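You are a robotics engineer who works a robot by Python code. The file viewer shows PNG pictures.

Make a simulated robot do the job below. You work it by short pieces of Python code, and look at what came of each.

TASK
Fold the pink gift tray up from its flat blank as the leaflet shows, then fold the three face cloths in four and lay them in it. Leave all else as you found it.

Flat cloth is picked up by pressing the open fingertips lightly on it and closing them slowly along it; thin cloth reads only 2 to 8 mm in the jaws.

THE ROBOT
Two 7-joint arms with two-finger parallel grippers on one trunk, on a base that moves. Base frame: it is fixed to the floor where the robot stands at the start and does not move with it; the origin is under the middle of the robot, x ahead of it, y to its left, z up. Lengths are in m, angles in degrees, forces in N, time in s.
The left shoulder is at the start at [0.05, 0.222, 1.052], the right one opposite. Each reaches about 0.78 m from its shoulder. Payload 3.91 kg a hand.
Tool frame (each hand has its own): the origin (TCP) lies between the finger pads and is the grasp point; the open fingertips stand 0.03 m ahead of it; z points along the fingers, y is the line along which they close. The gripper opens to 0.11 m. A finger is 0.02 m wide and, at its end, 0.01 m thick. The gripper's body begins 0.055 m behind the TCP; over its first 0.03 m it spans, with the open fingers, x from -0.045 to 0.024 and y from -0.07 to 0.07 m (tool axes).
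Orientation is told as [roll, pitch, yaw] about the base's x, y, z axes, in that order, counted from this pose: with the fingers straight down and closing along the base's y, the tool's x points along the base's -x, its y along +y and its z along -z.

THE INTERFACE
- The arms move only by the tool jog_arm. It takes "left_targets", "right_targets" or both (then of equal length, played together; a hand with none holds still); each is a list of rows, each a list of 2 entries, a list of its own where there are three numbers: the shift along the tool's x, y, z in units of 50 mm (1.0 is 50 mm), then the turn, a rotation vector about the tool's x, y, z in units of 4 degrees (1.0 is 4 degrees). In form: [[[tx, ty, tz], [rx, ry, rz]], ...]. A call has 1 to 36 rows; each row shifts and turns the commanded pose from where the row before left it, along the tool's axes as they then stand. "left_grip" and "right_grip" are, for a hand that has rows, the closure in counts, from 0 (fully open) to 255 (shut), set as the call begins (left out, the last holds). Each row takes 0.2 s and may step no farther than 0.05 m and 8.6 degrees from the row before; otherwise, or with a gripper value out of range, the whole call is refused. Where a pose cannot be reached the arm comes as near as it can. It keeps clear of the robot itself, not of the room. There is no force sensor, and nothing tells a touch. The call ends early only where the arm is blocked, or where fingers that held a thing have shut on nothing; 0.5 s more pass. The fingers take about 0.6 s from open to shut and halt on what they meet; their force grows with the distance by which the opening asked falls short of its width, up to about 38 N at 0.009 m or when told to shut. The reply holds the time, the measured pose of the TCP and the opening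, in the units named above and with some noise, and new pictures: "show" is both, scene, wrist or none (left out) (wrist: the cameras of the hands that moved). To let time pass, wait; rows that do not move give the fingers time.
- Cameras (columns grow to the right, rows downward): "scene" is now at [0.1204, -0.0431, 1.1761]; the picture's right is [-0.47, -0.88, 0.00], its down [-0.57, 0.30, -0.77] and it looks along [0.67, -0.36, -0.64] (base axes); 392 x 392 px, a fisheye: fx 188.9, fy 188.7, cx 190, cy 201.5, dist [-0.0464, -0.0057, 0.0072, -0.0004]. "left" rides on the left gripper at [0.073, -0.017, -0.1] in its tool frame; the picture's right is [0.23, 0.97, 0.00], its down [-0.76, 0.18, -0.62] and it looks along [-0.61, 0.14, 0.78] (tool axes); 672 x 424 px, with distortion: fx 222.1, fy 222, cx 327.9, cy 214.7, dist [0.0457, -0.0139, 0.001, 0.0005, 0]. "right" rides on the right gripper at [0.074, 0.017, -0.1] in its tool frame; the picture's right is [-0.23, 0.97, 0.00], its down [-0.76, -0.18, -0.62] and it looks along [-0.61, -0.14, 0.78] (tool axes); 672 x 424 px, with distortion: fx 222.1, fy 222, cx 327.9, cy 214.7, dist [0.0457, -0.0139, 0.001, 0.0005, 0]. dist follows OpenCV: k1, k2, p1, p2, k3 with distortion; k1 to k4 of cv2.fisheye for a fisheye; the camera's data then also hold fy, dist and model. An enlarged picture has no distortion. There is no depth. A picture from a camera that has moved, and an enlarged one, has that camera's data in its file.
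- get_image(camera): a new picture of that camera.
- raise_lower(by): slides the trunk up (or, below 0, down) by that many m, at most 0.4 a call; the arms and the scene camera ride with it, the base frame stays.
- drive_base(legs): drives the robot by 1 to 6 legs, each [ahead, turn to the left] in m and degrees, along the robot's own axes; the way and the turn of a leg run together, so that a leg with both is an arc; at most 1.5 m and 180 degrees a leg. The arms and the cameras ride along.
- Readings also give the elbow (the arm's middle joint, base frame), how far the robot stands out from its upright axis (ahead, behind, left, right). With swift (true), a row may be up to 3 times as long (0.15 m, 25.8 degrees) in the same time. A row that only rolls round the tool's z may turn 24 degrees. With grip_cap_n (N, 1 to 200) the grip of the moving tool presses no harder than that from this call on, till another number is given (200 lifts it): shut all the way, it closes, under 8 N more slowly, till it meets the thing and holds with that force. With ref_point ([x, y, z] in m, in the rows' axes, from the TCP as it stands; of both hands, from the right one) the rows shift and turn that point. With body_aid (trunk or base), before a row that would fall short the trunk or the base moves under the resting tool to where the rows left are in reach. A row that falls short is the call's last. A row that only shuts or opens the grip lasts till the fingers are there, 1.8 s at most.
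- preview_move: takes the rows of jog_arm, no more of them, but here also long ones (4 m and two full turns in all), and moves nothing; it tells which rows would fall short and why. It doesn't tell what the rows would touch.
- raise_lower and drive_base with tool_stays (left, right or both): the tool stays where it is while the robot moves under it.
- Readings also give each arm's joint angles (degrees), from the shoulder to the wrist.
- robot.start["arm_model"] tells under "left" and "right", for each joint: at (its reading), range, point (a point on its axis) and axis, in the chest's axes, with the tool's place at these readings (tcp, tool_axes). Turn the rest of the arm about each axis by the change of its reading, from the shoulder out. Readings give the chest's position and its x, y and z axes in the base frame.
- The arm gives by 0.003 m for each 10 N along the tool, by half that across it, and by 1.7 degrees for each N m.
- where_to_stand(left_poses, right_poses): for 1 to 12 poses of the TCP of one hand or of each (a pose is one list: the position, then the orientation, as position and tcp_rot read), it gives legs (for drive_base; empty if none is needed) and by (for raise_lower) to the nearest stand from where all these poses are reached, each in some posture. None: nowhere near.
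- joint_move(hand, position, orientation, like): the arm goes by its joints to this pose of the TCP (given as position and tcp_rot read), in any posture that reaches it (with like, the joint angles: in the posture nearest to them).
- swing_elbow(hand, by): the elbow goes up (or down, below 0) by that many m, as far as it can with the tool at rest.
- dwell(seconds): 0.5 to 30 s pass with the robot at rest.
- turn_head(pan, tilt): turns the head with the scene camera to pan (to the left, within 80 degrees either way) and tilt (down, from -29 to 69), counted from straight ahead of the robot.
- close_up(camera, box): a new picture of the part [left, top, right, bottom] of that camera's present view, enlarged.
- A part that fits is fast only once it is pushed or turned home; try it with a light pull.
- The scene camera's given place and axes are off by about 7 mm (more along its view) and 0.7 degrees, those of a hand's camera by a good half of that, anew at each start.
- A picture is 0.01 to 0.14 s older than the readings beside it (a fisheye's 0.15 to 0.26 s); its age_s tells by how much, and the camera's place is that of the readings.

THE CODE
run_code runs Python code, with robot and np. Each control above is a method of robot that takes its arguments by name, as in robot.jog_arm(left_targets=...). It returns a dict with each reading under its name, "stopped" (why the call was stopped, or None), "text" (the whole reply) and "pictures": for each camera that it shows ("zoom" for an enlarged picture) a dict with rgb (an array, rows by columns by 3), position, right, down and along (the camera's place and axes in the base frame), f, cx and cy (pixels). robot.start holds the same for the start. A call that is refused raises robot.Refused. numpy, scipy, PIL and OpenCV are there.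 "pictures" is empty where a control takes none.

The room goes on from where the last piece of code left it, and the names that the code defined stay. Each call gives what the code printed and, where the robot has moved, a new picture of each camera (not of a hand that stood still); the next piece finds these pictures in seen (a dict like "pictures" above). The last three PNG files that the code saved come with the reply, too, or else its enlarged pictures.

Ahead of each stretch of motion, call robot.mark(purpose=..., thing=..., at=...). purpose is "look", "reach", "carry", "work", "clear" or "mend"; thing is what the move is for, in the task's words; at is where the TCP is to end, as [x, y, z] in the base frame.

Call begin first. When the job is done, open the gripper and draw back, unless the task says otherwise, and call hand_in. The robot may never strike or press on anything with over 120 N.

Request:
begin()

```text
The code runs in /workdir/runs/start0.
clock: 0.0
left_position: [0.4321, -0.0482, 0.9769]
left_tcp_rot: [-0.3, 0.1, 0.4]
left_gripper_width: 0.1101
left_joint angles: [103.5, 3.9, -85.6, 77.4, 102.4, -97.7, 75.4]
left_elbow: [0.34, 0.223, 1.123]
right_position: [0.262, -0.3856, 1.0055]
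right_tcp_rot: [-0.1, 0.0, -0.1]
right_gripper_width: 0.1101
right_joint angles: [26.4, 130.4, -17.3, 125.5, 127.4, -81.0, 17.0]
right_elbow: [-0.017, -0.453, 1.229]
trunk travel left (down, up): [-0.294, 0.189]
robot x, y, heading: [-0.0024, -0.0029, 0.0]
stands out: [0.48, 0.29, 0.29, 0.52]
chest position: [-0.0, -0.0, 1.0516]
chest axes: [[1.0, 0.0, 0.0], [0.0, 1.0, 0.0], [0.0, 0.0, 1.0]]
head pan, tilt: [-28.2, 40.1]
at 0 s; pictures: scene, right, left
```

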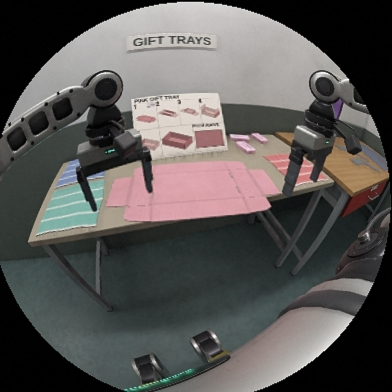

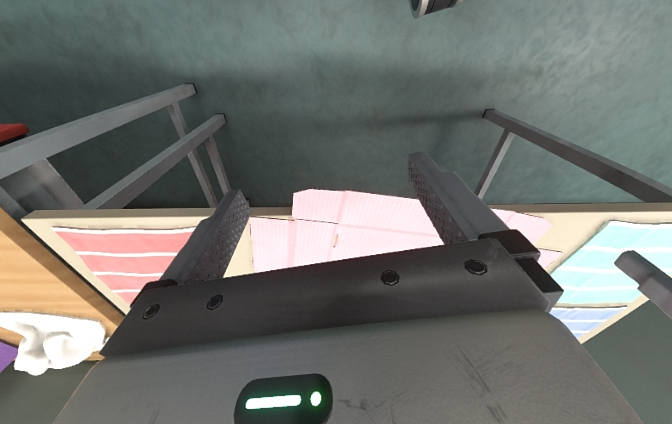

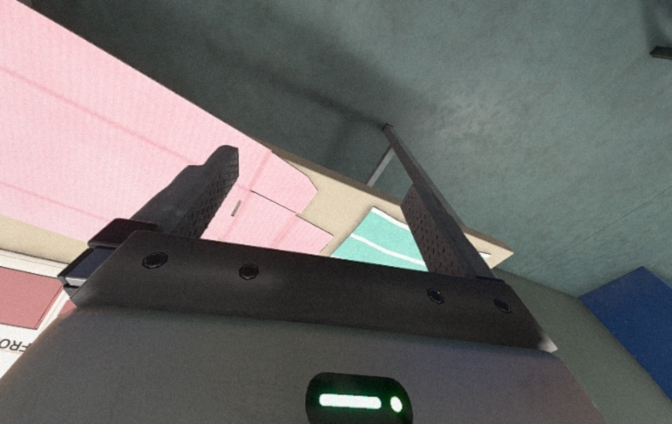

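```python
from PIL import Image
import cv2, json
print(robot.start.keys())
print(robot.start['text'] if 'text' in robot.start else '')
print(robot.start['arm_model'])
for k,p in robot.start['pictures'].items():
    print(k,{kk:(vv if kk!='rgb' else vv.shape) for kk,vv in p.items()})
r=robot.close_up(camera='scene',box=[125,85,235,170])
print(r['text'])
z=r['pictures']['zoom']; print({kk:(vv if kk!='rgb' else vv.shape) for kk,vv in z.items()})
Image.fromarray(z['rgb']).save('leaf.png')
r=robot.close_up(camera='scene',box=[90,130,300,250])
z2=r['pictures']['zoom']
Image.fromarray(z2['rgb']).save('blank.png')
```

```text
dict_keys(['stopped', 'text', 'clock', 'left_position', 'left_tcp_rot', 'left_gripper_width', 'left_joint angles', 'left_elbow', 'right_position', 'right_tcp_rot', 'right_gripper_width', 'right_joint angles', 'right_elbow', 'trunk travel left (down, up)', 'robot x, y, heading', 'stands out', 'chest position', 'chest axes', 'head pan, tilt', 'pictures', 'arm_model'])
clock: 0.0
left_position: [0.4321, -0.0482, 0.9769]
left_tcp_rot: [-0.3, 0.1, 0.4]
left_gripper_width: 0.1101
left_joint angles: [103.5, 3.9, -85.6, 77.4, 102.4, -97.7, 75.4]
left_elbow: [0.34, 0.223, 1.123]
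right_position: [0.262, -0.3856, 1.0055]
right_tcp_rot: [-0.1, 0.0, -0.1]
right_gripper_width: 0.1101
right_joint angles: [26.4, 130.4, -17.3, 125.5, 127.4, -81.0, 17.0]
right_elbow: [-0.017, -0.453, 1.229]
trunk travel left (down, up): [-0.294, 0.189]
robot x, y, heading: [-0.0024, -0.0029, 0.0]
stands out: [0.48, 0.29, 0.29, 0.52]
chest position: [-0.0, -0.0, 1.0516]
chest axes: [[1.0, 0.0, 0.0], [0.0, 1.0, 0.0], [0.0, 0.0, 1.0]]
head pan, tilt: [-28.2, 40.1]
{'left': {'at': [103.54, 3.89, -85.63, 77.44, 102.37, -97.72, 75.38], 'range': [[-66.0, 170.0], [-23.0, 147.0], [-147.0, 147.0], [2.0, 144.0], [-164.0, 164.0], [-115.0, 115.0], [-172.0, 172.0]], 'point': [[0.05, 0.1578, 0.0], [0.05, 0.2222, 0.0], [0.1366, 0.2283, 0.0209], [0.3396, 0.2225, 0.0713], [0.3821, 0.1401, 0.0882], [0.4326, -0.0472, 0.1154], [0.4324, -0.0475, 0.0604]], 'axis': [[0.0, -1.0, 0.0], [-0.2341, 0.0, 0.9722], [-0.97, -0.0678, -0.2336], [0.2384, -0.076, -0.9682], [-0.2577, 0.9562, -0.1385], [-0.9657, -0.2597, 0.0038], [0.0026, 0.005, 1.0]], 'slides': [False, False, False, False, False, False, False], 'tcp': [0.4321, -0.0482, -0.0746], 'tool_axes': [[-1.0, -0.0076, 0.0026], [-0.0076, 1.0, -0.0049], [-0.0026, -0.005, -1.0]]}, 'right': {'at': [26.43, 130.37, -17.34, 125.51, 127.38, -81.04, 16.96], 'range': [[-66.0, 170.0], [-23.0, 147.0], [-147.0, 147.0], [2.0, 144.0], [-164.0, 164.0], [-115.0, 115.0], [-172.0, 172.0]], 'point': [[0.05, -0.1578, 0.0], [0.05, -0.2222, 0.0], [0.0243, -0.2903, 0.0518], [-0.0167, -0.4529, 0.177], [0.0769, -0.4412, 0.1746], [0.2621, -0.3853, 0.1439], [0.262, -0.3854, 0.0889]], 'axis': [[0.0, -1.0, 0.0], [-0.8955, 0.0, -0.445], [-0.2882, -0.7619, 0.58], [-0.0567, 0.6182, 0.784], [0.9455, 0.2854, -0.1567], [0.2892, -0.9573, 0.0014], [-0.0005, -0.0016, -1.0]], 'slides': [False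, False, False, False, False, False, False], 'tcp': [0.262, -0.3856, -0.0461], 'tool_axes': [[-1.0, 0.0026, 0.0005], [0.0026, 1.0, -0.0016], [-0.0005, -0.0016, -1.0]]}}
scene {'position': array([ 0.1204, -0.0431,  1.1761]), 'right': array([-0.4726, -0.8813,  0.    ]), 'down': array([-0.5671,  0.3041, -0.7654]), 'along': array([ 0.6746, -0.3618, -0.6435]), 'f': 188.9, 'cx': 190.0, 'cy': 201.5, 'fy': 188.7, 'dist': array([-0.0464, -0.0057,  0.0072, -0.0004]), 'model': 'fisheye', 'age_s': 0.16, 'rgb': (392, 392, 3)}
right {'position': array([ 0.1888, -0.3676,  1.1057]), 'right': array([ 0.2301,  0.9732, -0.002 ]), 'down': array([ 0.7612, -0.1787,  0.6234]), 'along': array([ 0.6063, -0.145 , -0.7819]), 'f': 222.1, 'cx': 327.9, 'cy': 214.7, 'fy': 222.0, 'dist': array([ 0.0457, -0.0139,  0.001 ,  0.0005,  0.    ]), 'model': 'radial', 'age_s': 0.029, 'rgb': (424, 672, 3)}
left {'position': array([ 0.3593, -0.0655,  1.0779]), 'right': array([-0.2346,  0.9721, -0.0048]), 'down': array([0.7616, 0.1869, 0.6205]), 'along': array([ 0.6041,  0.1419, -0.7841]), 'f': 222.1, 'cx': 327.9, 'cy': 214.7, 'fy': 222.0, 'dist': array([ 0.0457, -0.0139,  0.001 ,  0.0005,  0.    ]), 'model': 'radial', 'age_s': 0.049, 'rgb': (424, 672, 3)}
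2.88 times; it has an f, cx and cy of its own
{'position': array([ 0.1204, -0.0431,  1.1761]), 'right': array([-0.4726, -0.8813,  0.    ]), 'down': array([-0.5671,  0.3041, -0.7654]), 'along': array([ 0.6746, -0.3618, -0.6435]), 'f': 544.6, 'cx': 234.5, 'cy': 452.4, 'age_s': 0.16, 'rgb': (392, 392, 3)}
at 0 s; pictures: leaf.png, blank.png
```

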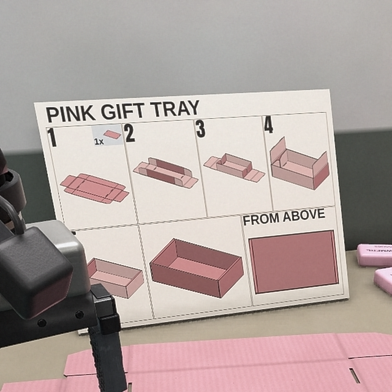

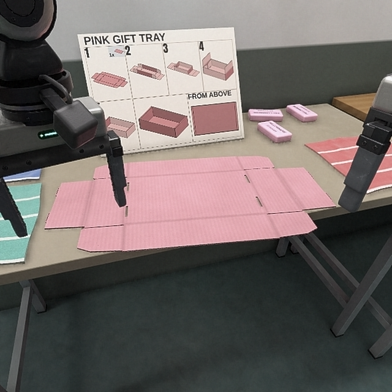

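```python
def zoom(cam,box,name=None,scale=2):
    r=robot.close_up(camera=cam,box=[int(b) for b in box])
    z=r['pictures']['zoom']
    if name:
        im=Image.fromarray(z['rgb']); im=im.resize((int(im.width*scale),int(im.height*scale)),Image.LANCZOS); im.save(name)
    return z
zoom('scene',[130,98,180,135],'a.png',2.5);zoom('scene',[175,95,225,130],'b.png',2.5);zoom('scene',[135,120,195,165],'c.png',2.5)
```

```text
at 0 s; pictures: a.png, b.png, c.png
```

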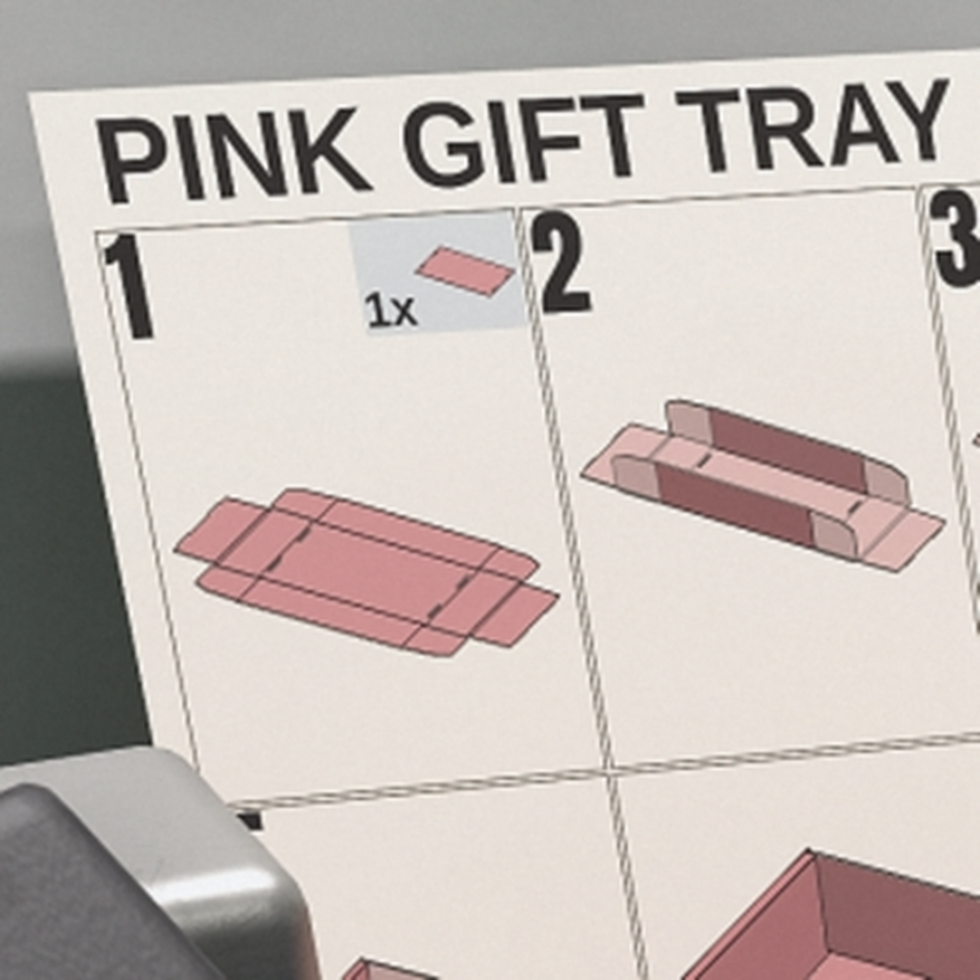

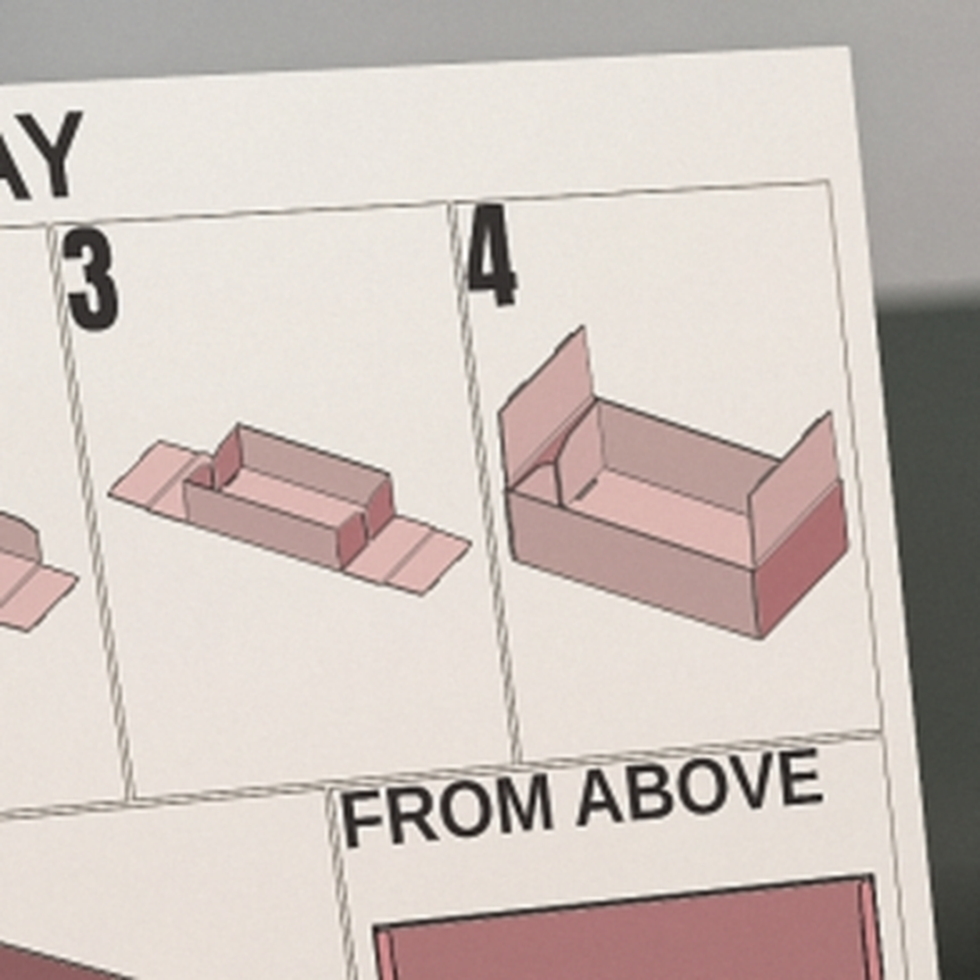

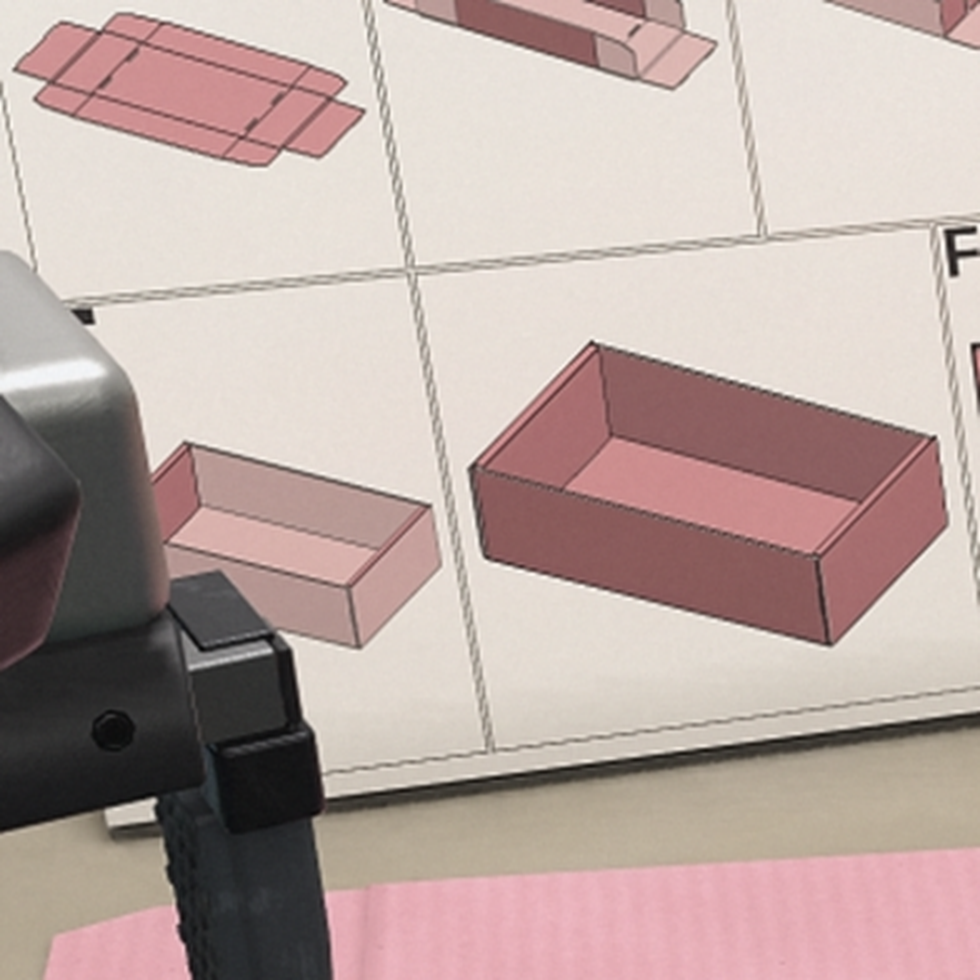

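```python
from scipy.spatial.transform import Rotation as Rot
def ray(p,u,v):
    u=np.atleast_1d(np.array(u,float)); v=np.atleast_1d(np.array(v,float))
    fy=p.get('fy',p['f'])
    K=np.array([[p['f'],0,p['cx']],[0,fy,p['cy']],[0,0,1]])
    pts=np.stack([u,v],-1).reshape(-1,1,2)
    m=p.get('model',None)
    if m=='fisheye':
        n=cv2.fisheye.undistortPoints(pts,K,np.array(p['dist']).reshape(4,1)).reshape(-1,2)
    elif m=='radial':
        n=cv2.undistortPointsIter(pts,K,np.array(p['dist']),None,None,(3,50,1e-9)).reshape(-1,2)
    else:
        n=np.stack([(u-p['cx'])/p['f'],(v-p['cy'])/fy],-1)
    d=n[:,:1]*p['right']+n[:,1:]*p['down']+p['along']
    d/=np.linalg.norm(d,axis=1,keepdims=True)
    return d[0] if len(d)==1 else d
def onz(p,u,v,z):
    d=ray(p,u,v); o=np.array(p['position'])
    t=(z-o[2])/d[...,2]
    return o+d*t[...,None] if d.ndim>1 else o+d*t
def proj(p,X):
    X=np.atleast_2d(np.array(X,float))-p['position']
    c=np.stack([X@p['right'],X@p['down'],X@p['along']],-1)
    fy=p.get('fy',p['f']); m=p.get('model',None)
    if m=='fisheye':
        r=np.hypot(c[:,0],c[:,1]); th=np.arctan2(r,c[:,2]); k=p['dist']
        td=th*(1+k[0]*th**2+k[1]*th**4+k[2]*th**6+k[3]*th**8)
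        x=c[:,0]/np.maximum(r,1e-9)*td; y=c[:,1]/np.maximum(r,1e-9)*td
    else:
        x=c[:,0]/c[:,2]; y=c[:,1]/c[:,2]
        if m=='radial':
            k1,k2,p1,p2,k3=p['dist']; r2=x*x+y*y; f=1+k1*r2+k2*r2**2+k3*r2**3
            x,y=x*f+2*p1*x*y+p2*(r2+2*x*x), y*f+p1*(r2+2*y*y)+2*p2*x*y
    return np.stack([p['f']*x+p['cx'],fy*y+p['cy']],-1)
def tri(obs):
    A=np.zeros((3,3));b=np.zeros(3);L=[]
    for p,u,v in obs:
        d=ray(p,u,v);o=np.array(p['position']);M=np.eye(3)-np.outer(d,d);A+=M;b+=M@o;L.append((M,o))
    X=np.linalg.solve(A,b)
    return X,[round(float(np.linalg.norm(M@(X-o))),4) for M,o in L]
np.set_printoptions(precision=4,suppress=True)
Z1=zoom('scene',[100,160,170,230],'a.png',2.5);Z2=zoom('scene',[215,150,290,225],'b.png',2.5)
Z3=zoom('right',[230,160,420,280],'c.png',1.5)
print(Z3['rgb'].shape)
```

```text
(422, 672, 3)
at 0 s; pictures: a.png, b.png, c.png
```

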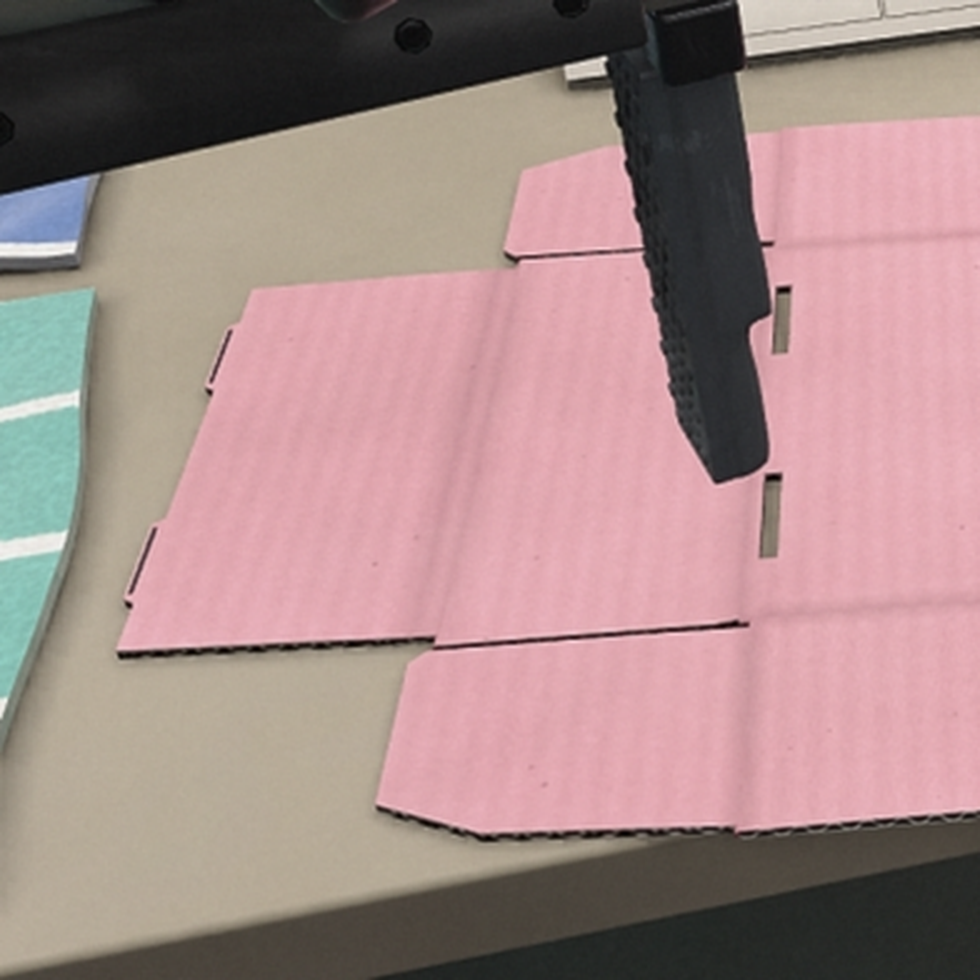

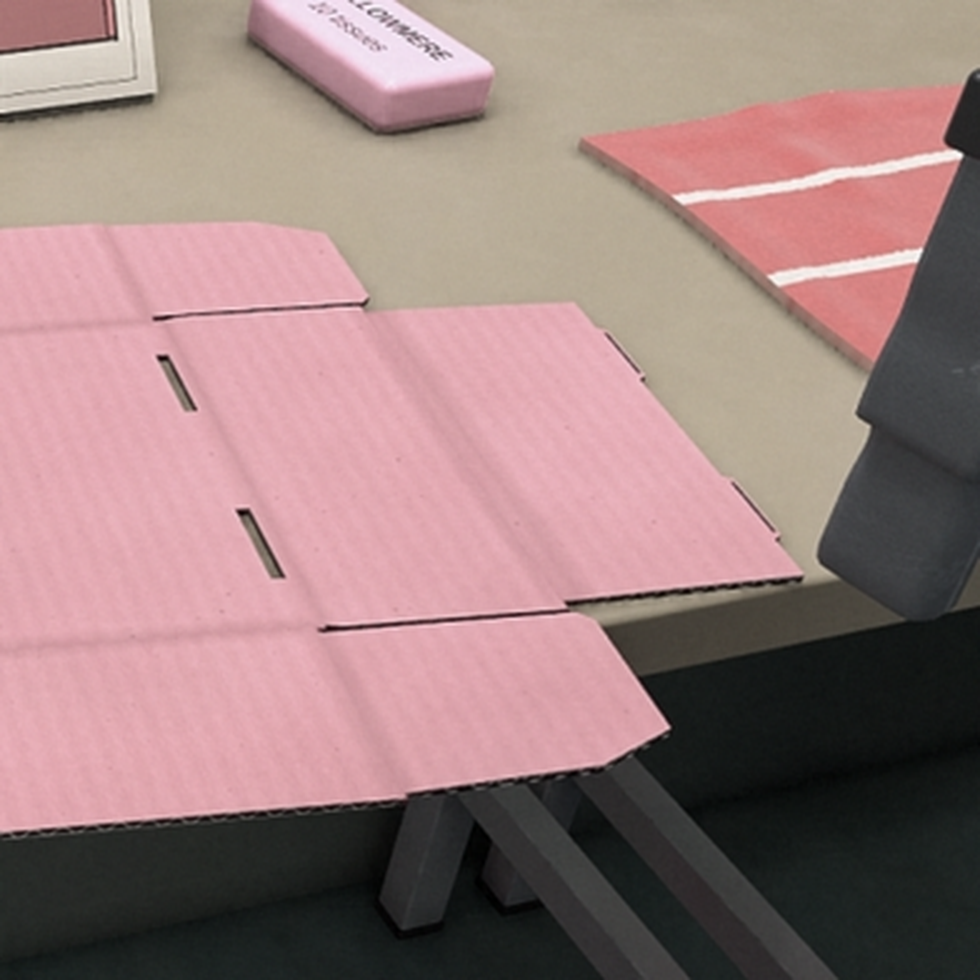

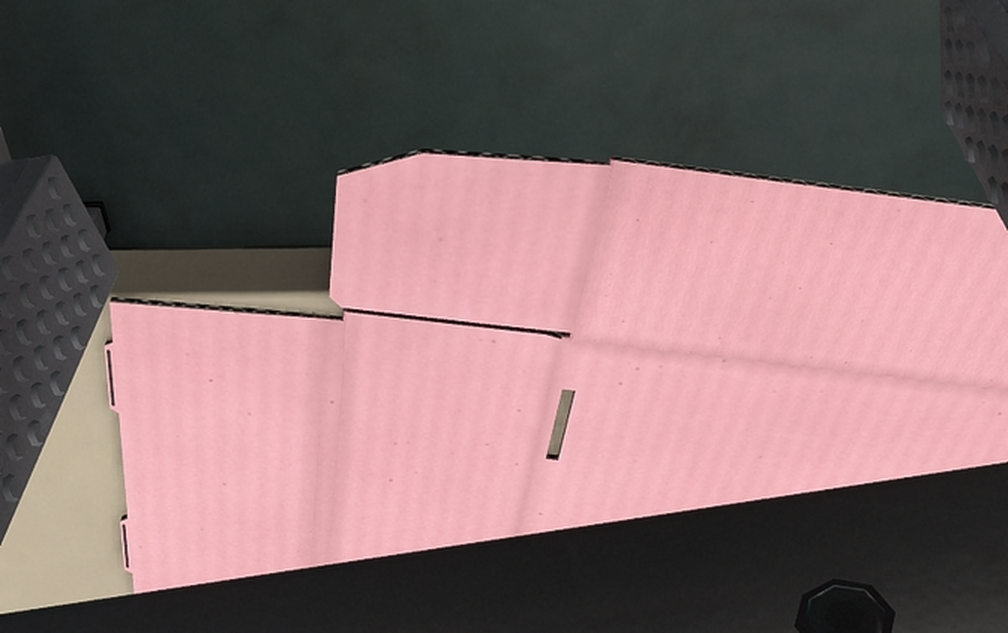

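```python
def S(z,u,v,s): return (z,(u+.5)/s-.5,(v+.5)/s-.5)
prs=[((803,575),(111,302)),((670,729),(338,176)),((406,795),(611,161)),((320,627),(569,335)),((279,577),(569,390)),((243,510),(552,457)),((566,602),(343,318))]
for a,b in prs:
    print(tri([S(Z2,*a,2.5),S(Z3,*b,1.5)]))
Z4=zoom('left',[190,120,380,260],'a.png',1.5)
Z5=zoom('left',[330,160,530,290],'b.png',1.5)
Z6=zoom('right',[470,180,672,350],'c.png',1.5)
```

```text
(array([ 0.3947, -0.5545,  0.807 ]), [0.0002, 0.0002])
(array([ 0.3653, -0.4665,  0.806 ]), [0.0006, 0.0006])
(array([ 0.3798, -0.3852,  0.8051]), [0.0003, 0.0003])
(array([ 0.4443, -0.4115,  0.806 ]), [0.0001, 0.0001])
(array([ 0.4688, -0.4166,  0.8061]), [0.0001, 0.0001])
(array([ 0.5014, -0.4298,  0.8054]), [0.0001, 0.0001])
(array([ 0.4191, -0.4829,  0.8065]), [0.0002, 0.0002])
at 0 s; pictures: a.png, b.png, c.png
```

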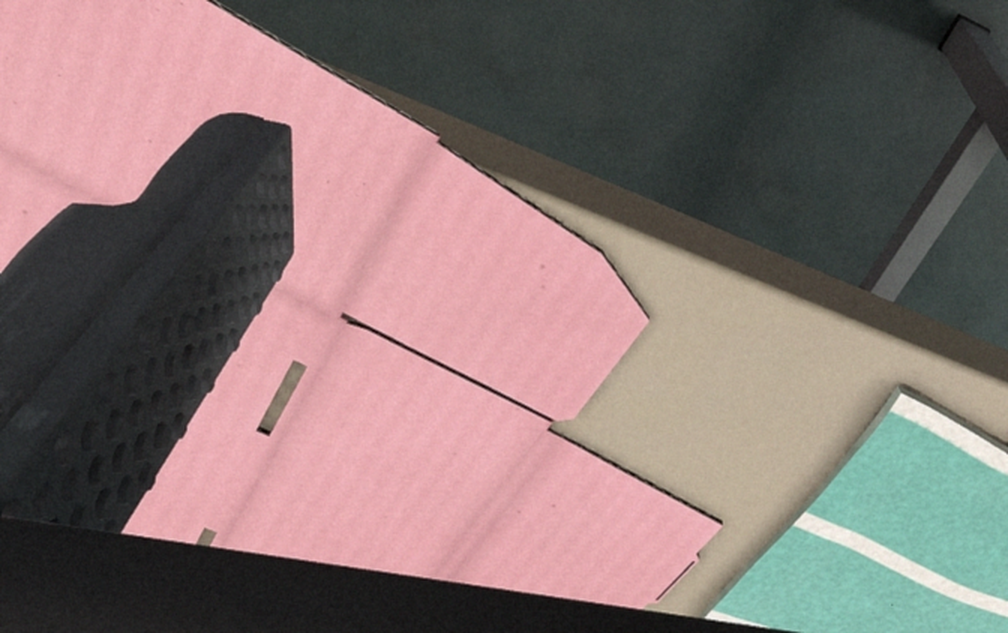

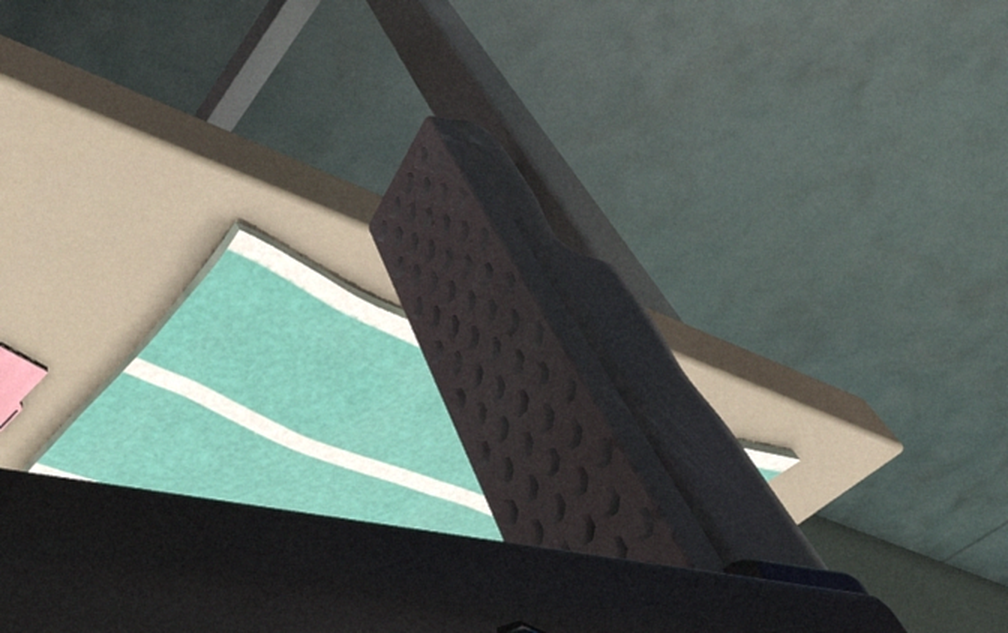

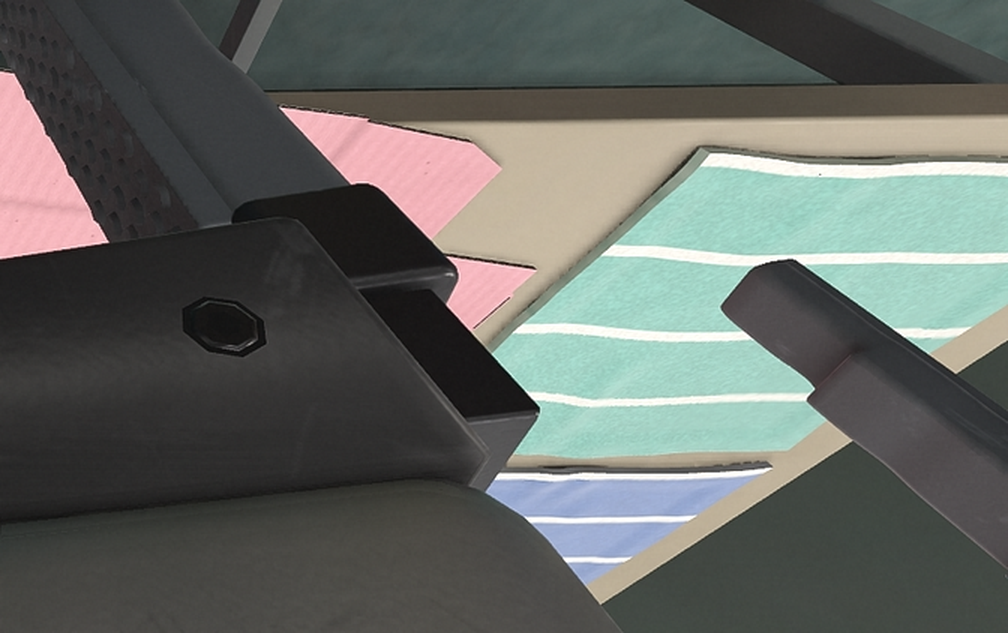

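```python
for a,b,c in [((118,651),(722,523),(536,268)),((377,804),(650,319),(502,168)),((736,828),(439,137),(370,120)),((748,622),(343,316),None),((768,557),(299,364),None)]:
    print(tri([S(Z1,*a,2.5),S(Z4,*b,1.5)]))
    if c: print('   ',tri([S(Z6,*c,1.5),S(Z4,*b,1.5)]), tri([S(Z6,*c,1.5),S(Z1,*a,2.5)]))
def ortho(pics,z,x0,x1,y0,y1,res=0.001,frame=None,grid=0.05,name=None):
    # top-down picture: up = +x, left = +y (in the frame given as (origin xy, yaw deg))
    xs=np.arange(x1,x0,-res); ys=np.arange(y1,y0,-res)
    X,Y=np.meshgrid(xs,ys,indexing='ij')
    P=np.stack([X,Y,np.full_like(X,z)],-1).reshape(-1,3)
    if frame is not None:
        o,a=frame; c,s=np.cos(np.radians(a)),np.sin(np.radians(a))
        P=np.stack([o[0]+c*P[:,0]-s*P[:,1],o[1]+s*P[:,0]+c*P[:,1],P[:,2]],-1)
    out=np.zeros((len(xs),len(ys),3),np.uint8)
    if isinstance(pics,dict): pics=[pics]
    for p in pics:
        uv=proj(p,P).reshape(len(xs),len(ys),2).astype(np.float32)
        im=cv2.remap(p['rgb'],uv[...,0],uv[...,1],cv2.INTER_CUBIC)
        h,w=p['rgb'].shape[:2]
        ok=(uv[...,0]>1)&(uv[...,0]<w-2)&(uv[...,1]>1)&(uv[...,1]<h-2)&(((P-p['position'])@p['along']).reshape(X.shape)>0.02)
        out[ok]=im[ok]
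    if grid:
        ov=out.copy()
        for gx in np.arange(np.ceil(x0/grid-1e-6)*grid,x1,grid):
            r=int(round((x1-gx)/res)); cv2.line(ov,(0,r),(out.shape[1],r),(0,0,255),1)
        for gy in np.arange(np.ceil(y0/grid-1e-6)*grid,y1,grid):
            c_=int(round((y1-gy)/res)); cv2.line(ov,(c_,0),(c_,out.shape[0]),(0,0,255),1)
        out=cv2.addWeighted(out,0.7,ov,0.3,0)
        for gx in np.arange(np.ceil(x0/grid-1e-6)*grid,x1,grid):
            r=int(round((x1-gx)/res)); cv2.putText(out,'%.2f'%gx,(2,r-2),0,0.4,(255,255,0),1)
        for gy in np.arange(np.ceil(y0/grid-1e-6)*grid,y1,grid):
            c_=int(round((y1-gy)/res)); cv2.putText(out,'%.2f'%gy,(c_+2,12),0,0.4,(255,255,0),1)
    if name: Image.fromarray(out).save(name)
    return out
def mosaic(cam='scene',x0=20,x1=370,y0=110,y1=260,sz=70):
    ps=[]
    for u in range(x0,x1,sz-10):
        for v in range(y0,y1,sz-10):
            try: ps.append(zoom(cam,[u,v,min(u+sz,391),min(v+sz,391)]))
            except Exception as e: print(e)
    return ps
M0=mosaic()
ortho(M0,0.805,0.2,1.1,-1.1,0.4,0.001,grid=0.1,name='a.png');
```

```text
(array([ 0.5948, -0.0021,  0.8205]), [0.0024, 0.0024])
    (array([0.6257, 0.0065, 0.7928]), [0.0029, 0.0029]) (array([ 0.619 , -0.0021,  0.8006]), [0.0001, 0.0001])
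(array([ 0.5252, -0.0437,  0.8113]), [0.0028, 0.0028])
    (array([ 0.5382, -0.0408,  0.7968]), [0.0029, 0.0029]) (array([ 0.5352, -0.0464,  0.8019]), [0.0006, 0.0006])
(array([ 0.4854, -0.1129,  0.8049]), [0.0024, 0.0024])
    (array([ 0.49  , -0.1124,  0.7996]), [0.0022, 0.0022]) (array([ 0.4884, -0.1158,  0.803 ]), [0.0007, 0.0007])
(array([ 0.5556, -0.1392,  0.8005]), [0.0027, 0.0027])
(array([ 0.5806, -0.1535,  0.7978]), [0.0023, 0.0023])
at 0 s; pictures: a.png
```

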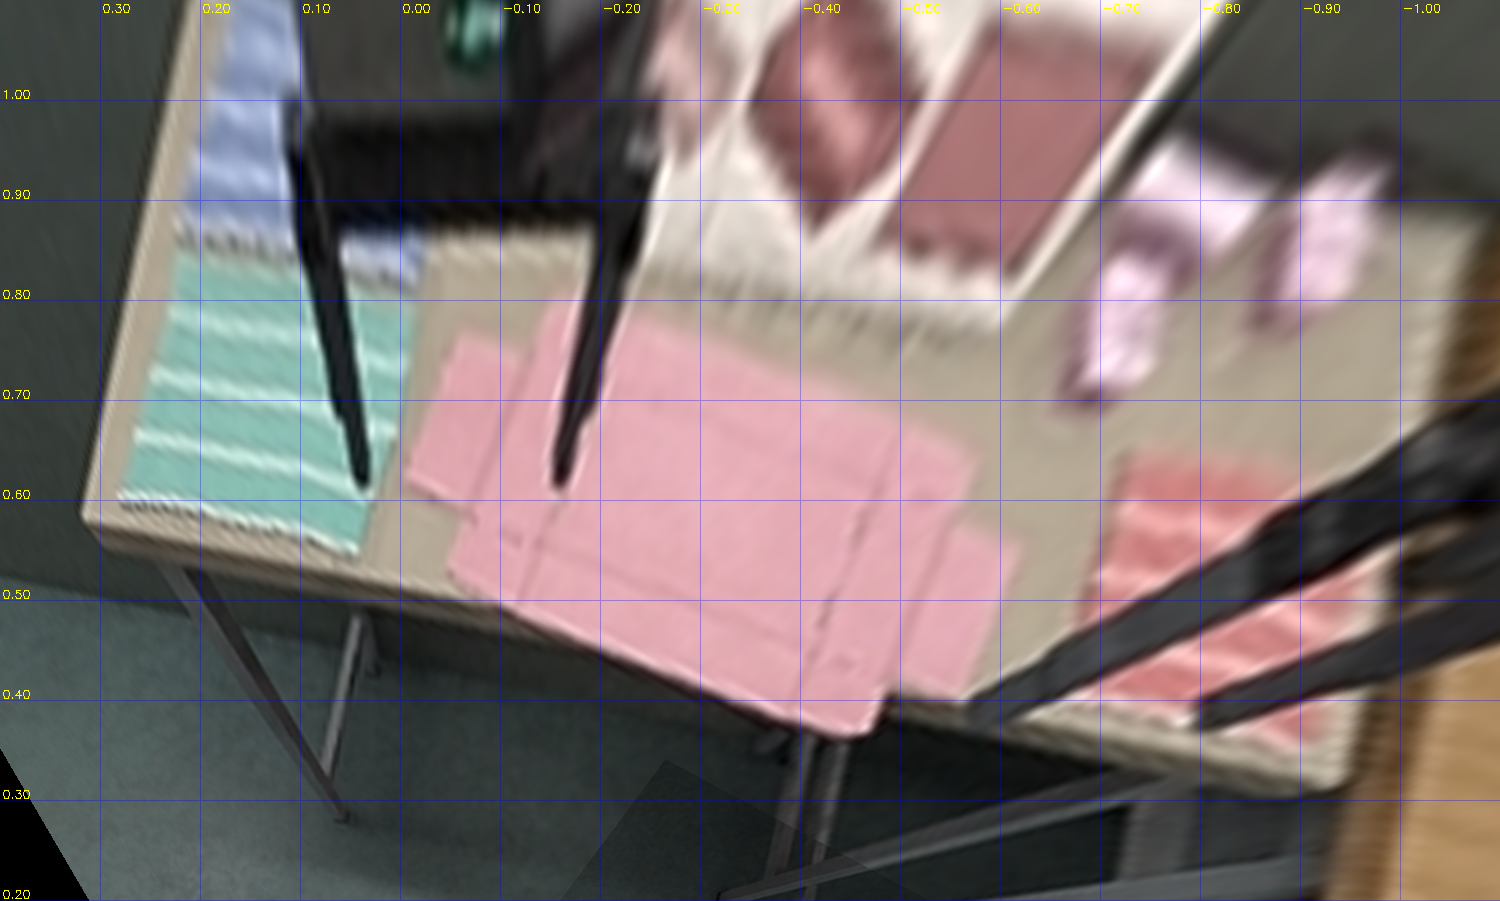

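```python
print([round(p['f']) for p in M0])
M0.sort(key=lambda p:p['f'])
ortho(M0,0.803,0.2,1.1,-1.1,0.4,0.001,grid=0.1,name='a.png');
```

```text
[378, 485, 360, 720, 832, 700, 897, 1014, 869, 840, 954, 808, 552, 669, 532, 196, 91, 200]
at 0 s; pictures: a.png
```

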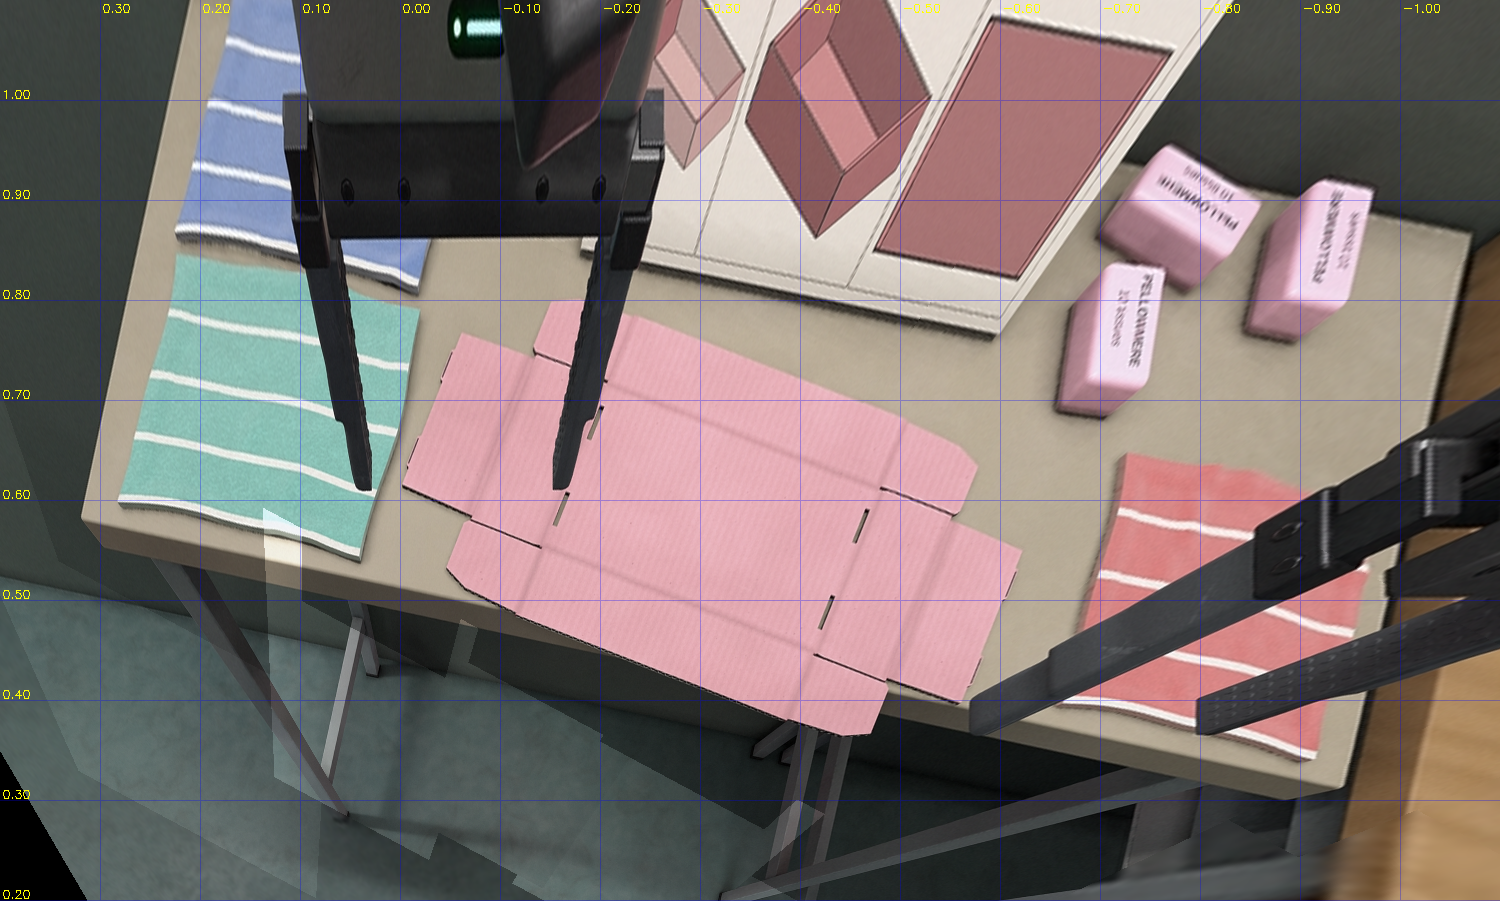

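```python
ortho(M0,0.804,-0.2,0.25,-0.36,0.36,0.0005,frame=((0.581,-0.310),-21.6),grid=0.05,name='a.png');
zoom('scene',[112,180,136,204],'b.png',2.5);zoom('scene',[255,170,285,200],'c.png',2.5);
```

```text
at 0 s; pictures: a.png, b.png, c.png
```

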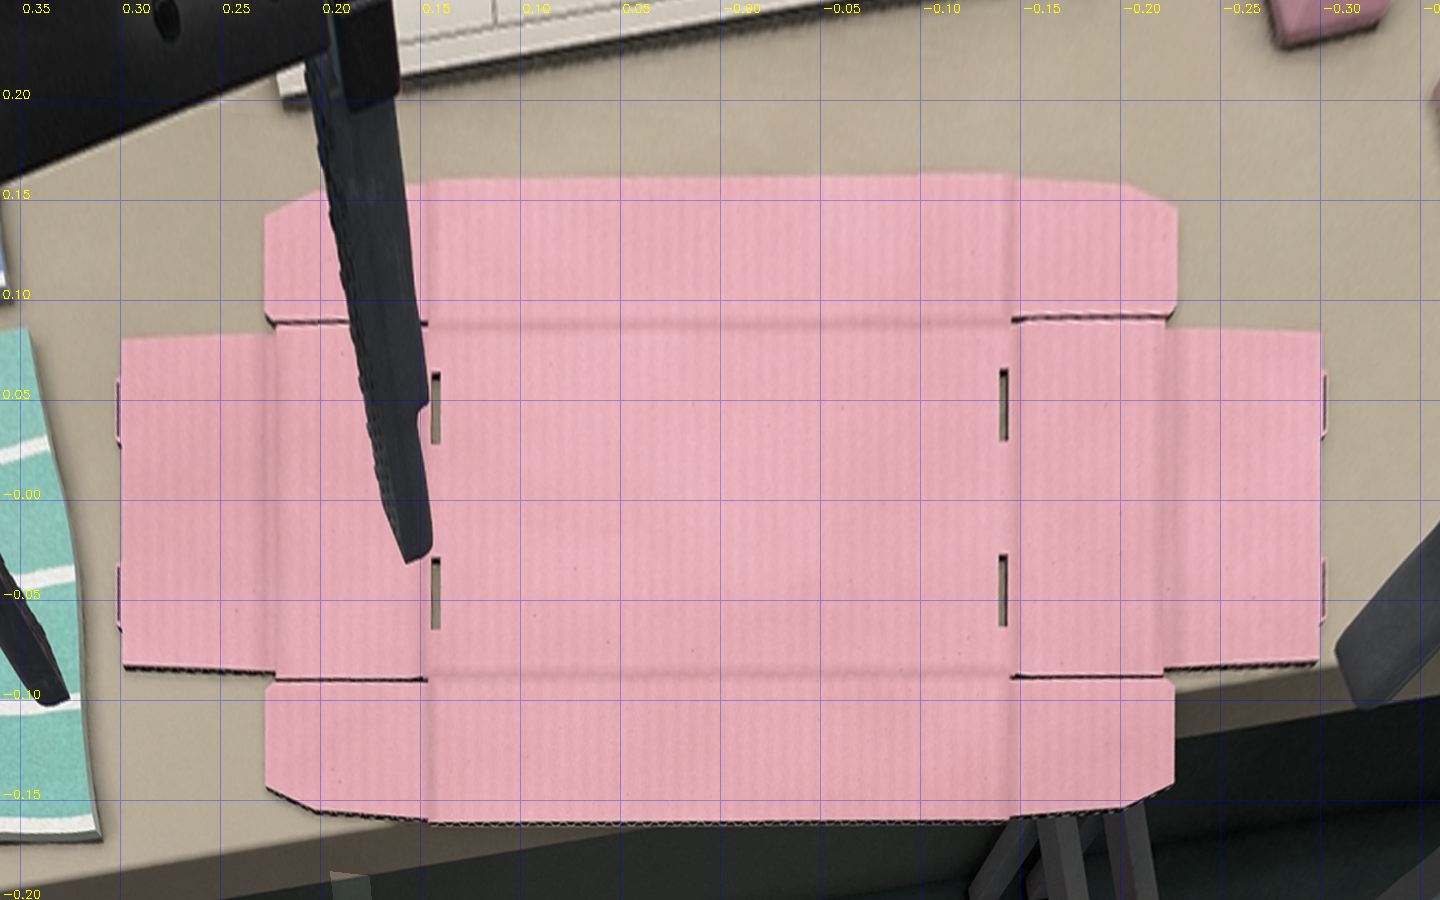

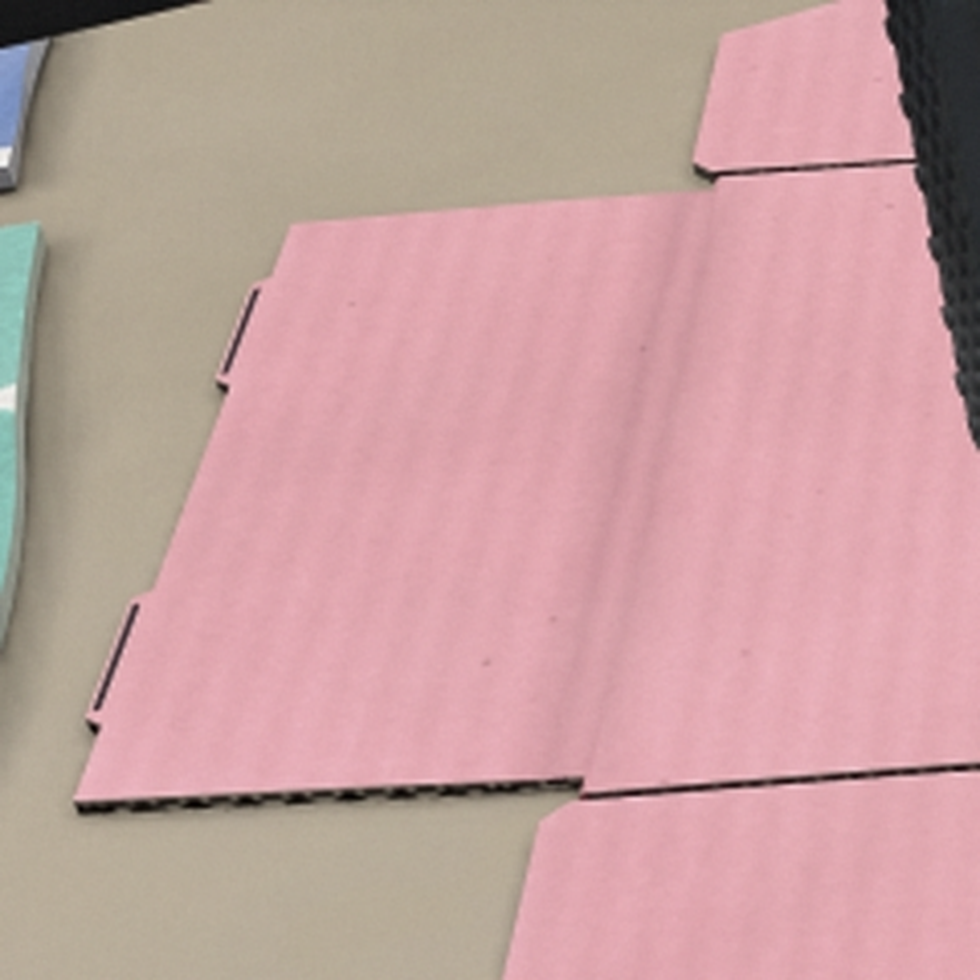

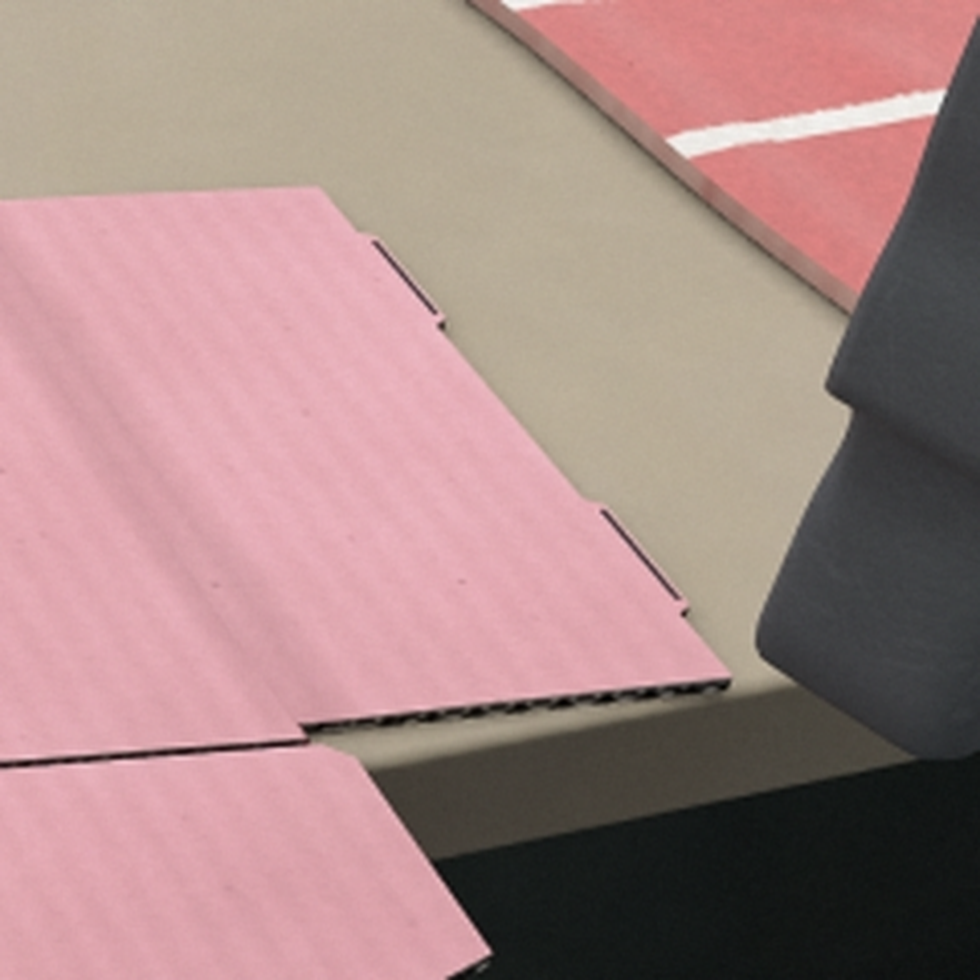

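```python
P0=robot.start['pictures']
print('casters',onz(P0['scene'],147,367,0.05),onz(P0['scene'],206,345,0.05))
print('legs',onz(P0['scene'],110,309,0.0),onz(P0['scene'],102,252,0.0),onz(P0['scene'],294,275,0.0),onz(P0['scene'],278,268,0.0))
R0=np.diag([-1.,1,-1])
def rpy2R(a): return Rot.from_euler('xyz',a,degrees=True).as_matrix()@R0
def R2rpy(R): return Rot.from_matrix(R@R0.T).as_euler('xyz',degrees=True)
def pose(r,h): return np.array(r[h+'_position'],float),rpy2R(r[h+'_tcp_rot'])
def draw(z,pts,name,scale=2,lines=None,col=(0,255,0)):
    im=cv2.resize(z['rgb'],None,fx=scale,fy=scale,interpolation=cv2.INTER_CUBIC)
    if pts is not None:
        for q in proj(z,pts):
            q=(q+.5)*scale-.5
            if np.all(np.abs(q)<1e4): cv2.circle(im,(int(round(q[0])),int(round(q[1]))),3,col,1)
    for L in (lines or []):
        L=np.array(L); LL=np.concatenate([np.linspace(L[i],L[i+1],8) for i in range(len(L)-1)])
        q=(proj(z,LL)+.5)*scale-.5
        if np.all(np.abs(q)<1e4): cv2.polylines(im,[np.round(q*16).astype(np.int32)],False,col,1,cv2.LINE_AA,4)
    Image.fromarray(im).save(name)
def fingerlines(p,R,w):
    L=[]
    for s in (1,-1):
        a=np.array([[.01,s*w/2,-.02],[.01,s*w/2,.03],[-.01,s*w/2,.03],[-.01,s*w/2,-.02]])
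        b=np.array([[.01,s*w/2,.03],[.01,s*(w/2+.01),.03],[-.01,s*(w/2+.01),.03],[-.01,s*w/2,.03]])
        L+= [p+a@R.T,p+b@R.T]
    return L
pl,Rl=pose(robot.start,'left');pr,Rr=pose(robot.start,'right')
za=zoom('scene',[70,150,160,220]);draw(za,None,'a.png',2.5,fingerlines(pl,Rl,0.11))
zb=zoom('right',[160,130,520,300]);draw(zb,None,'b.png',2,fingerlines(pr,Rr,0.11))
zc=zoom('left',[150,130,510,300]);draw(zc,None,'c.png',2,fingerlines(pl,Rl,0.11))
```

```text
casters [0.174  0.1943 0.05  ] [ 0.1644 -0.1677  0.05  ]
legs [0.634  0.2774 0.    ] [1.1313 0.2167 0.    ] [ 0.2205 -0.9886  0.    ] [ 0.3529 -0.9203  0.    ]
at 0 s; pictures: a.png, b.png, c.png
```

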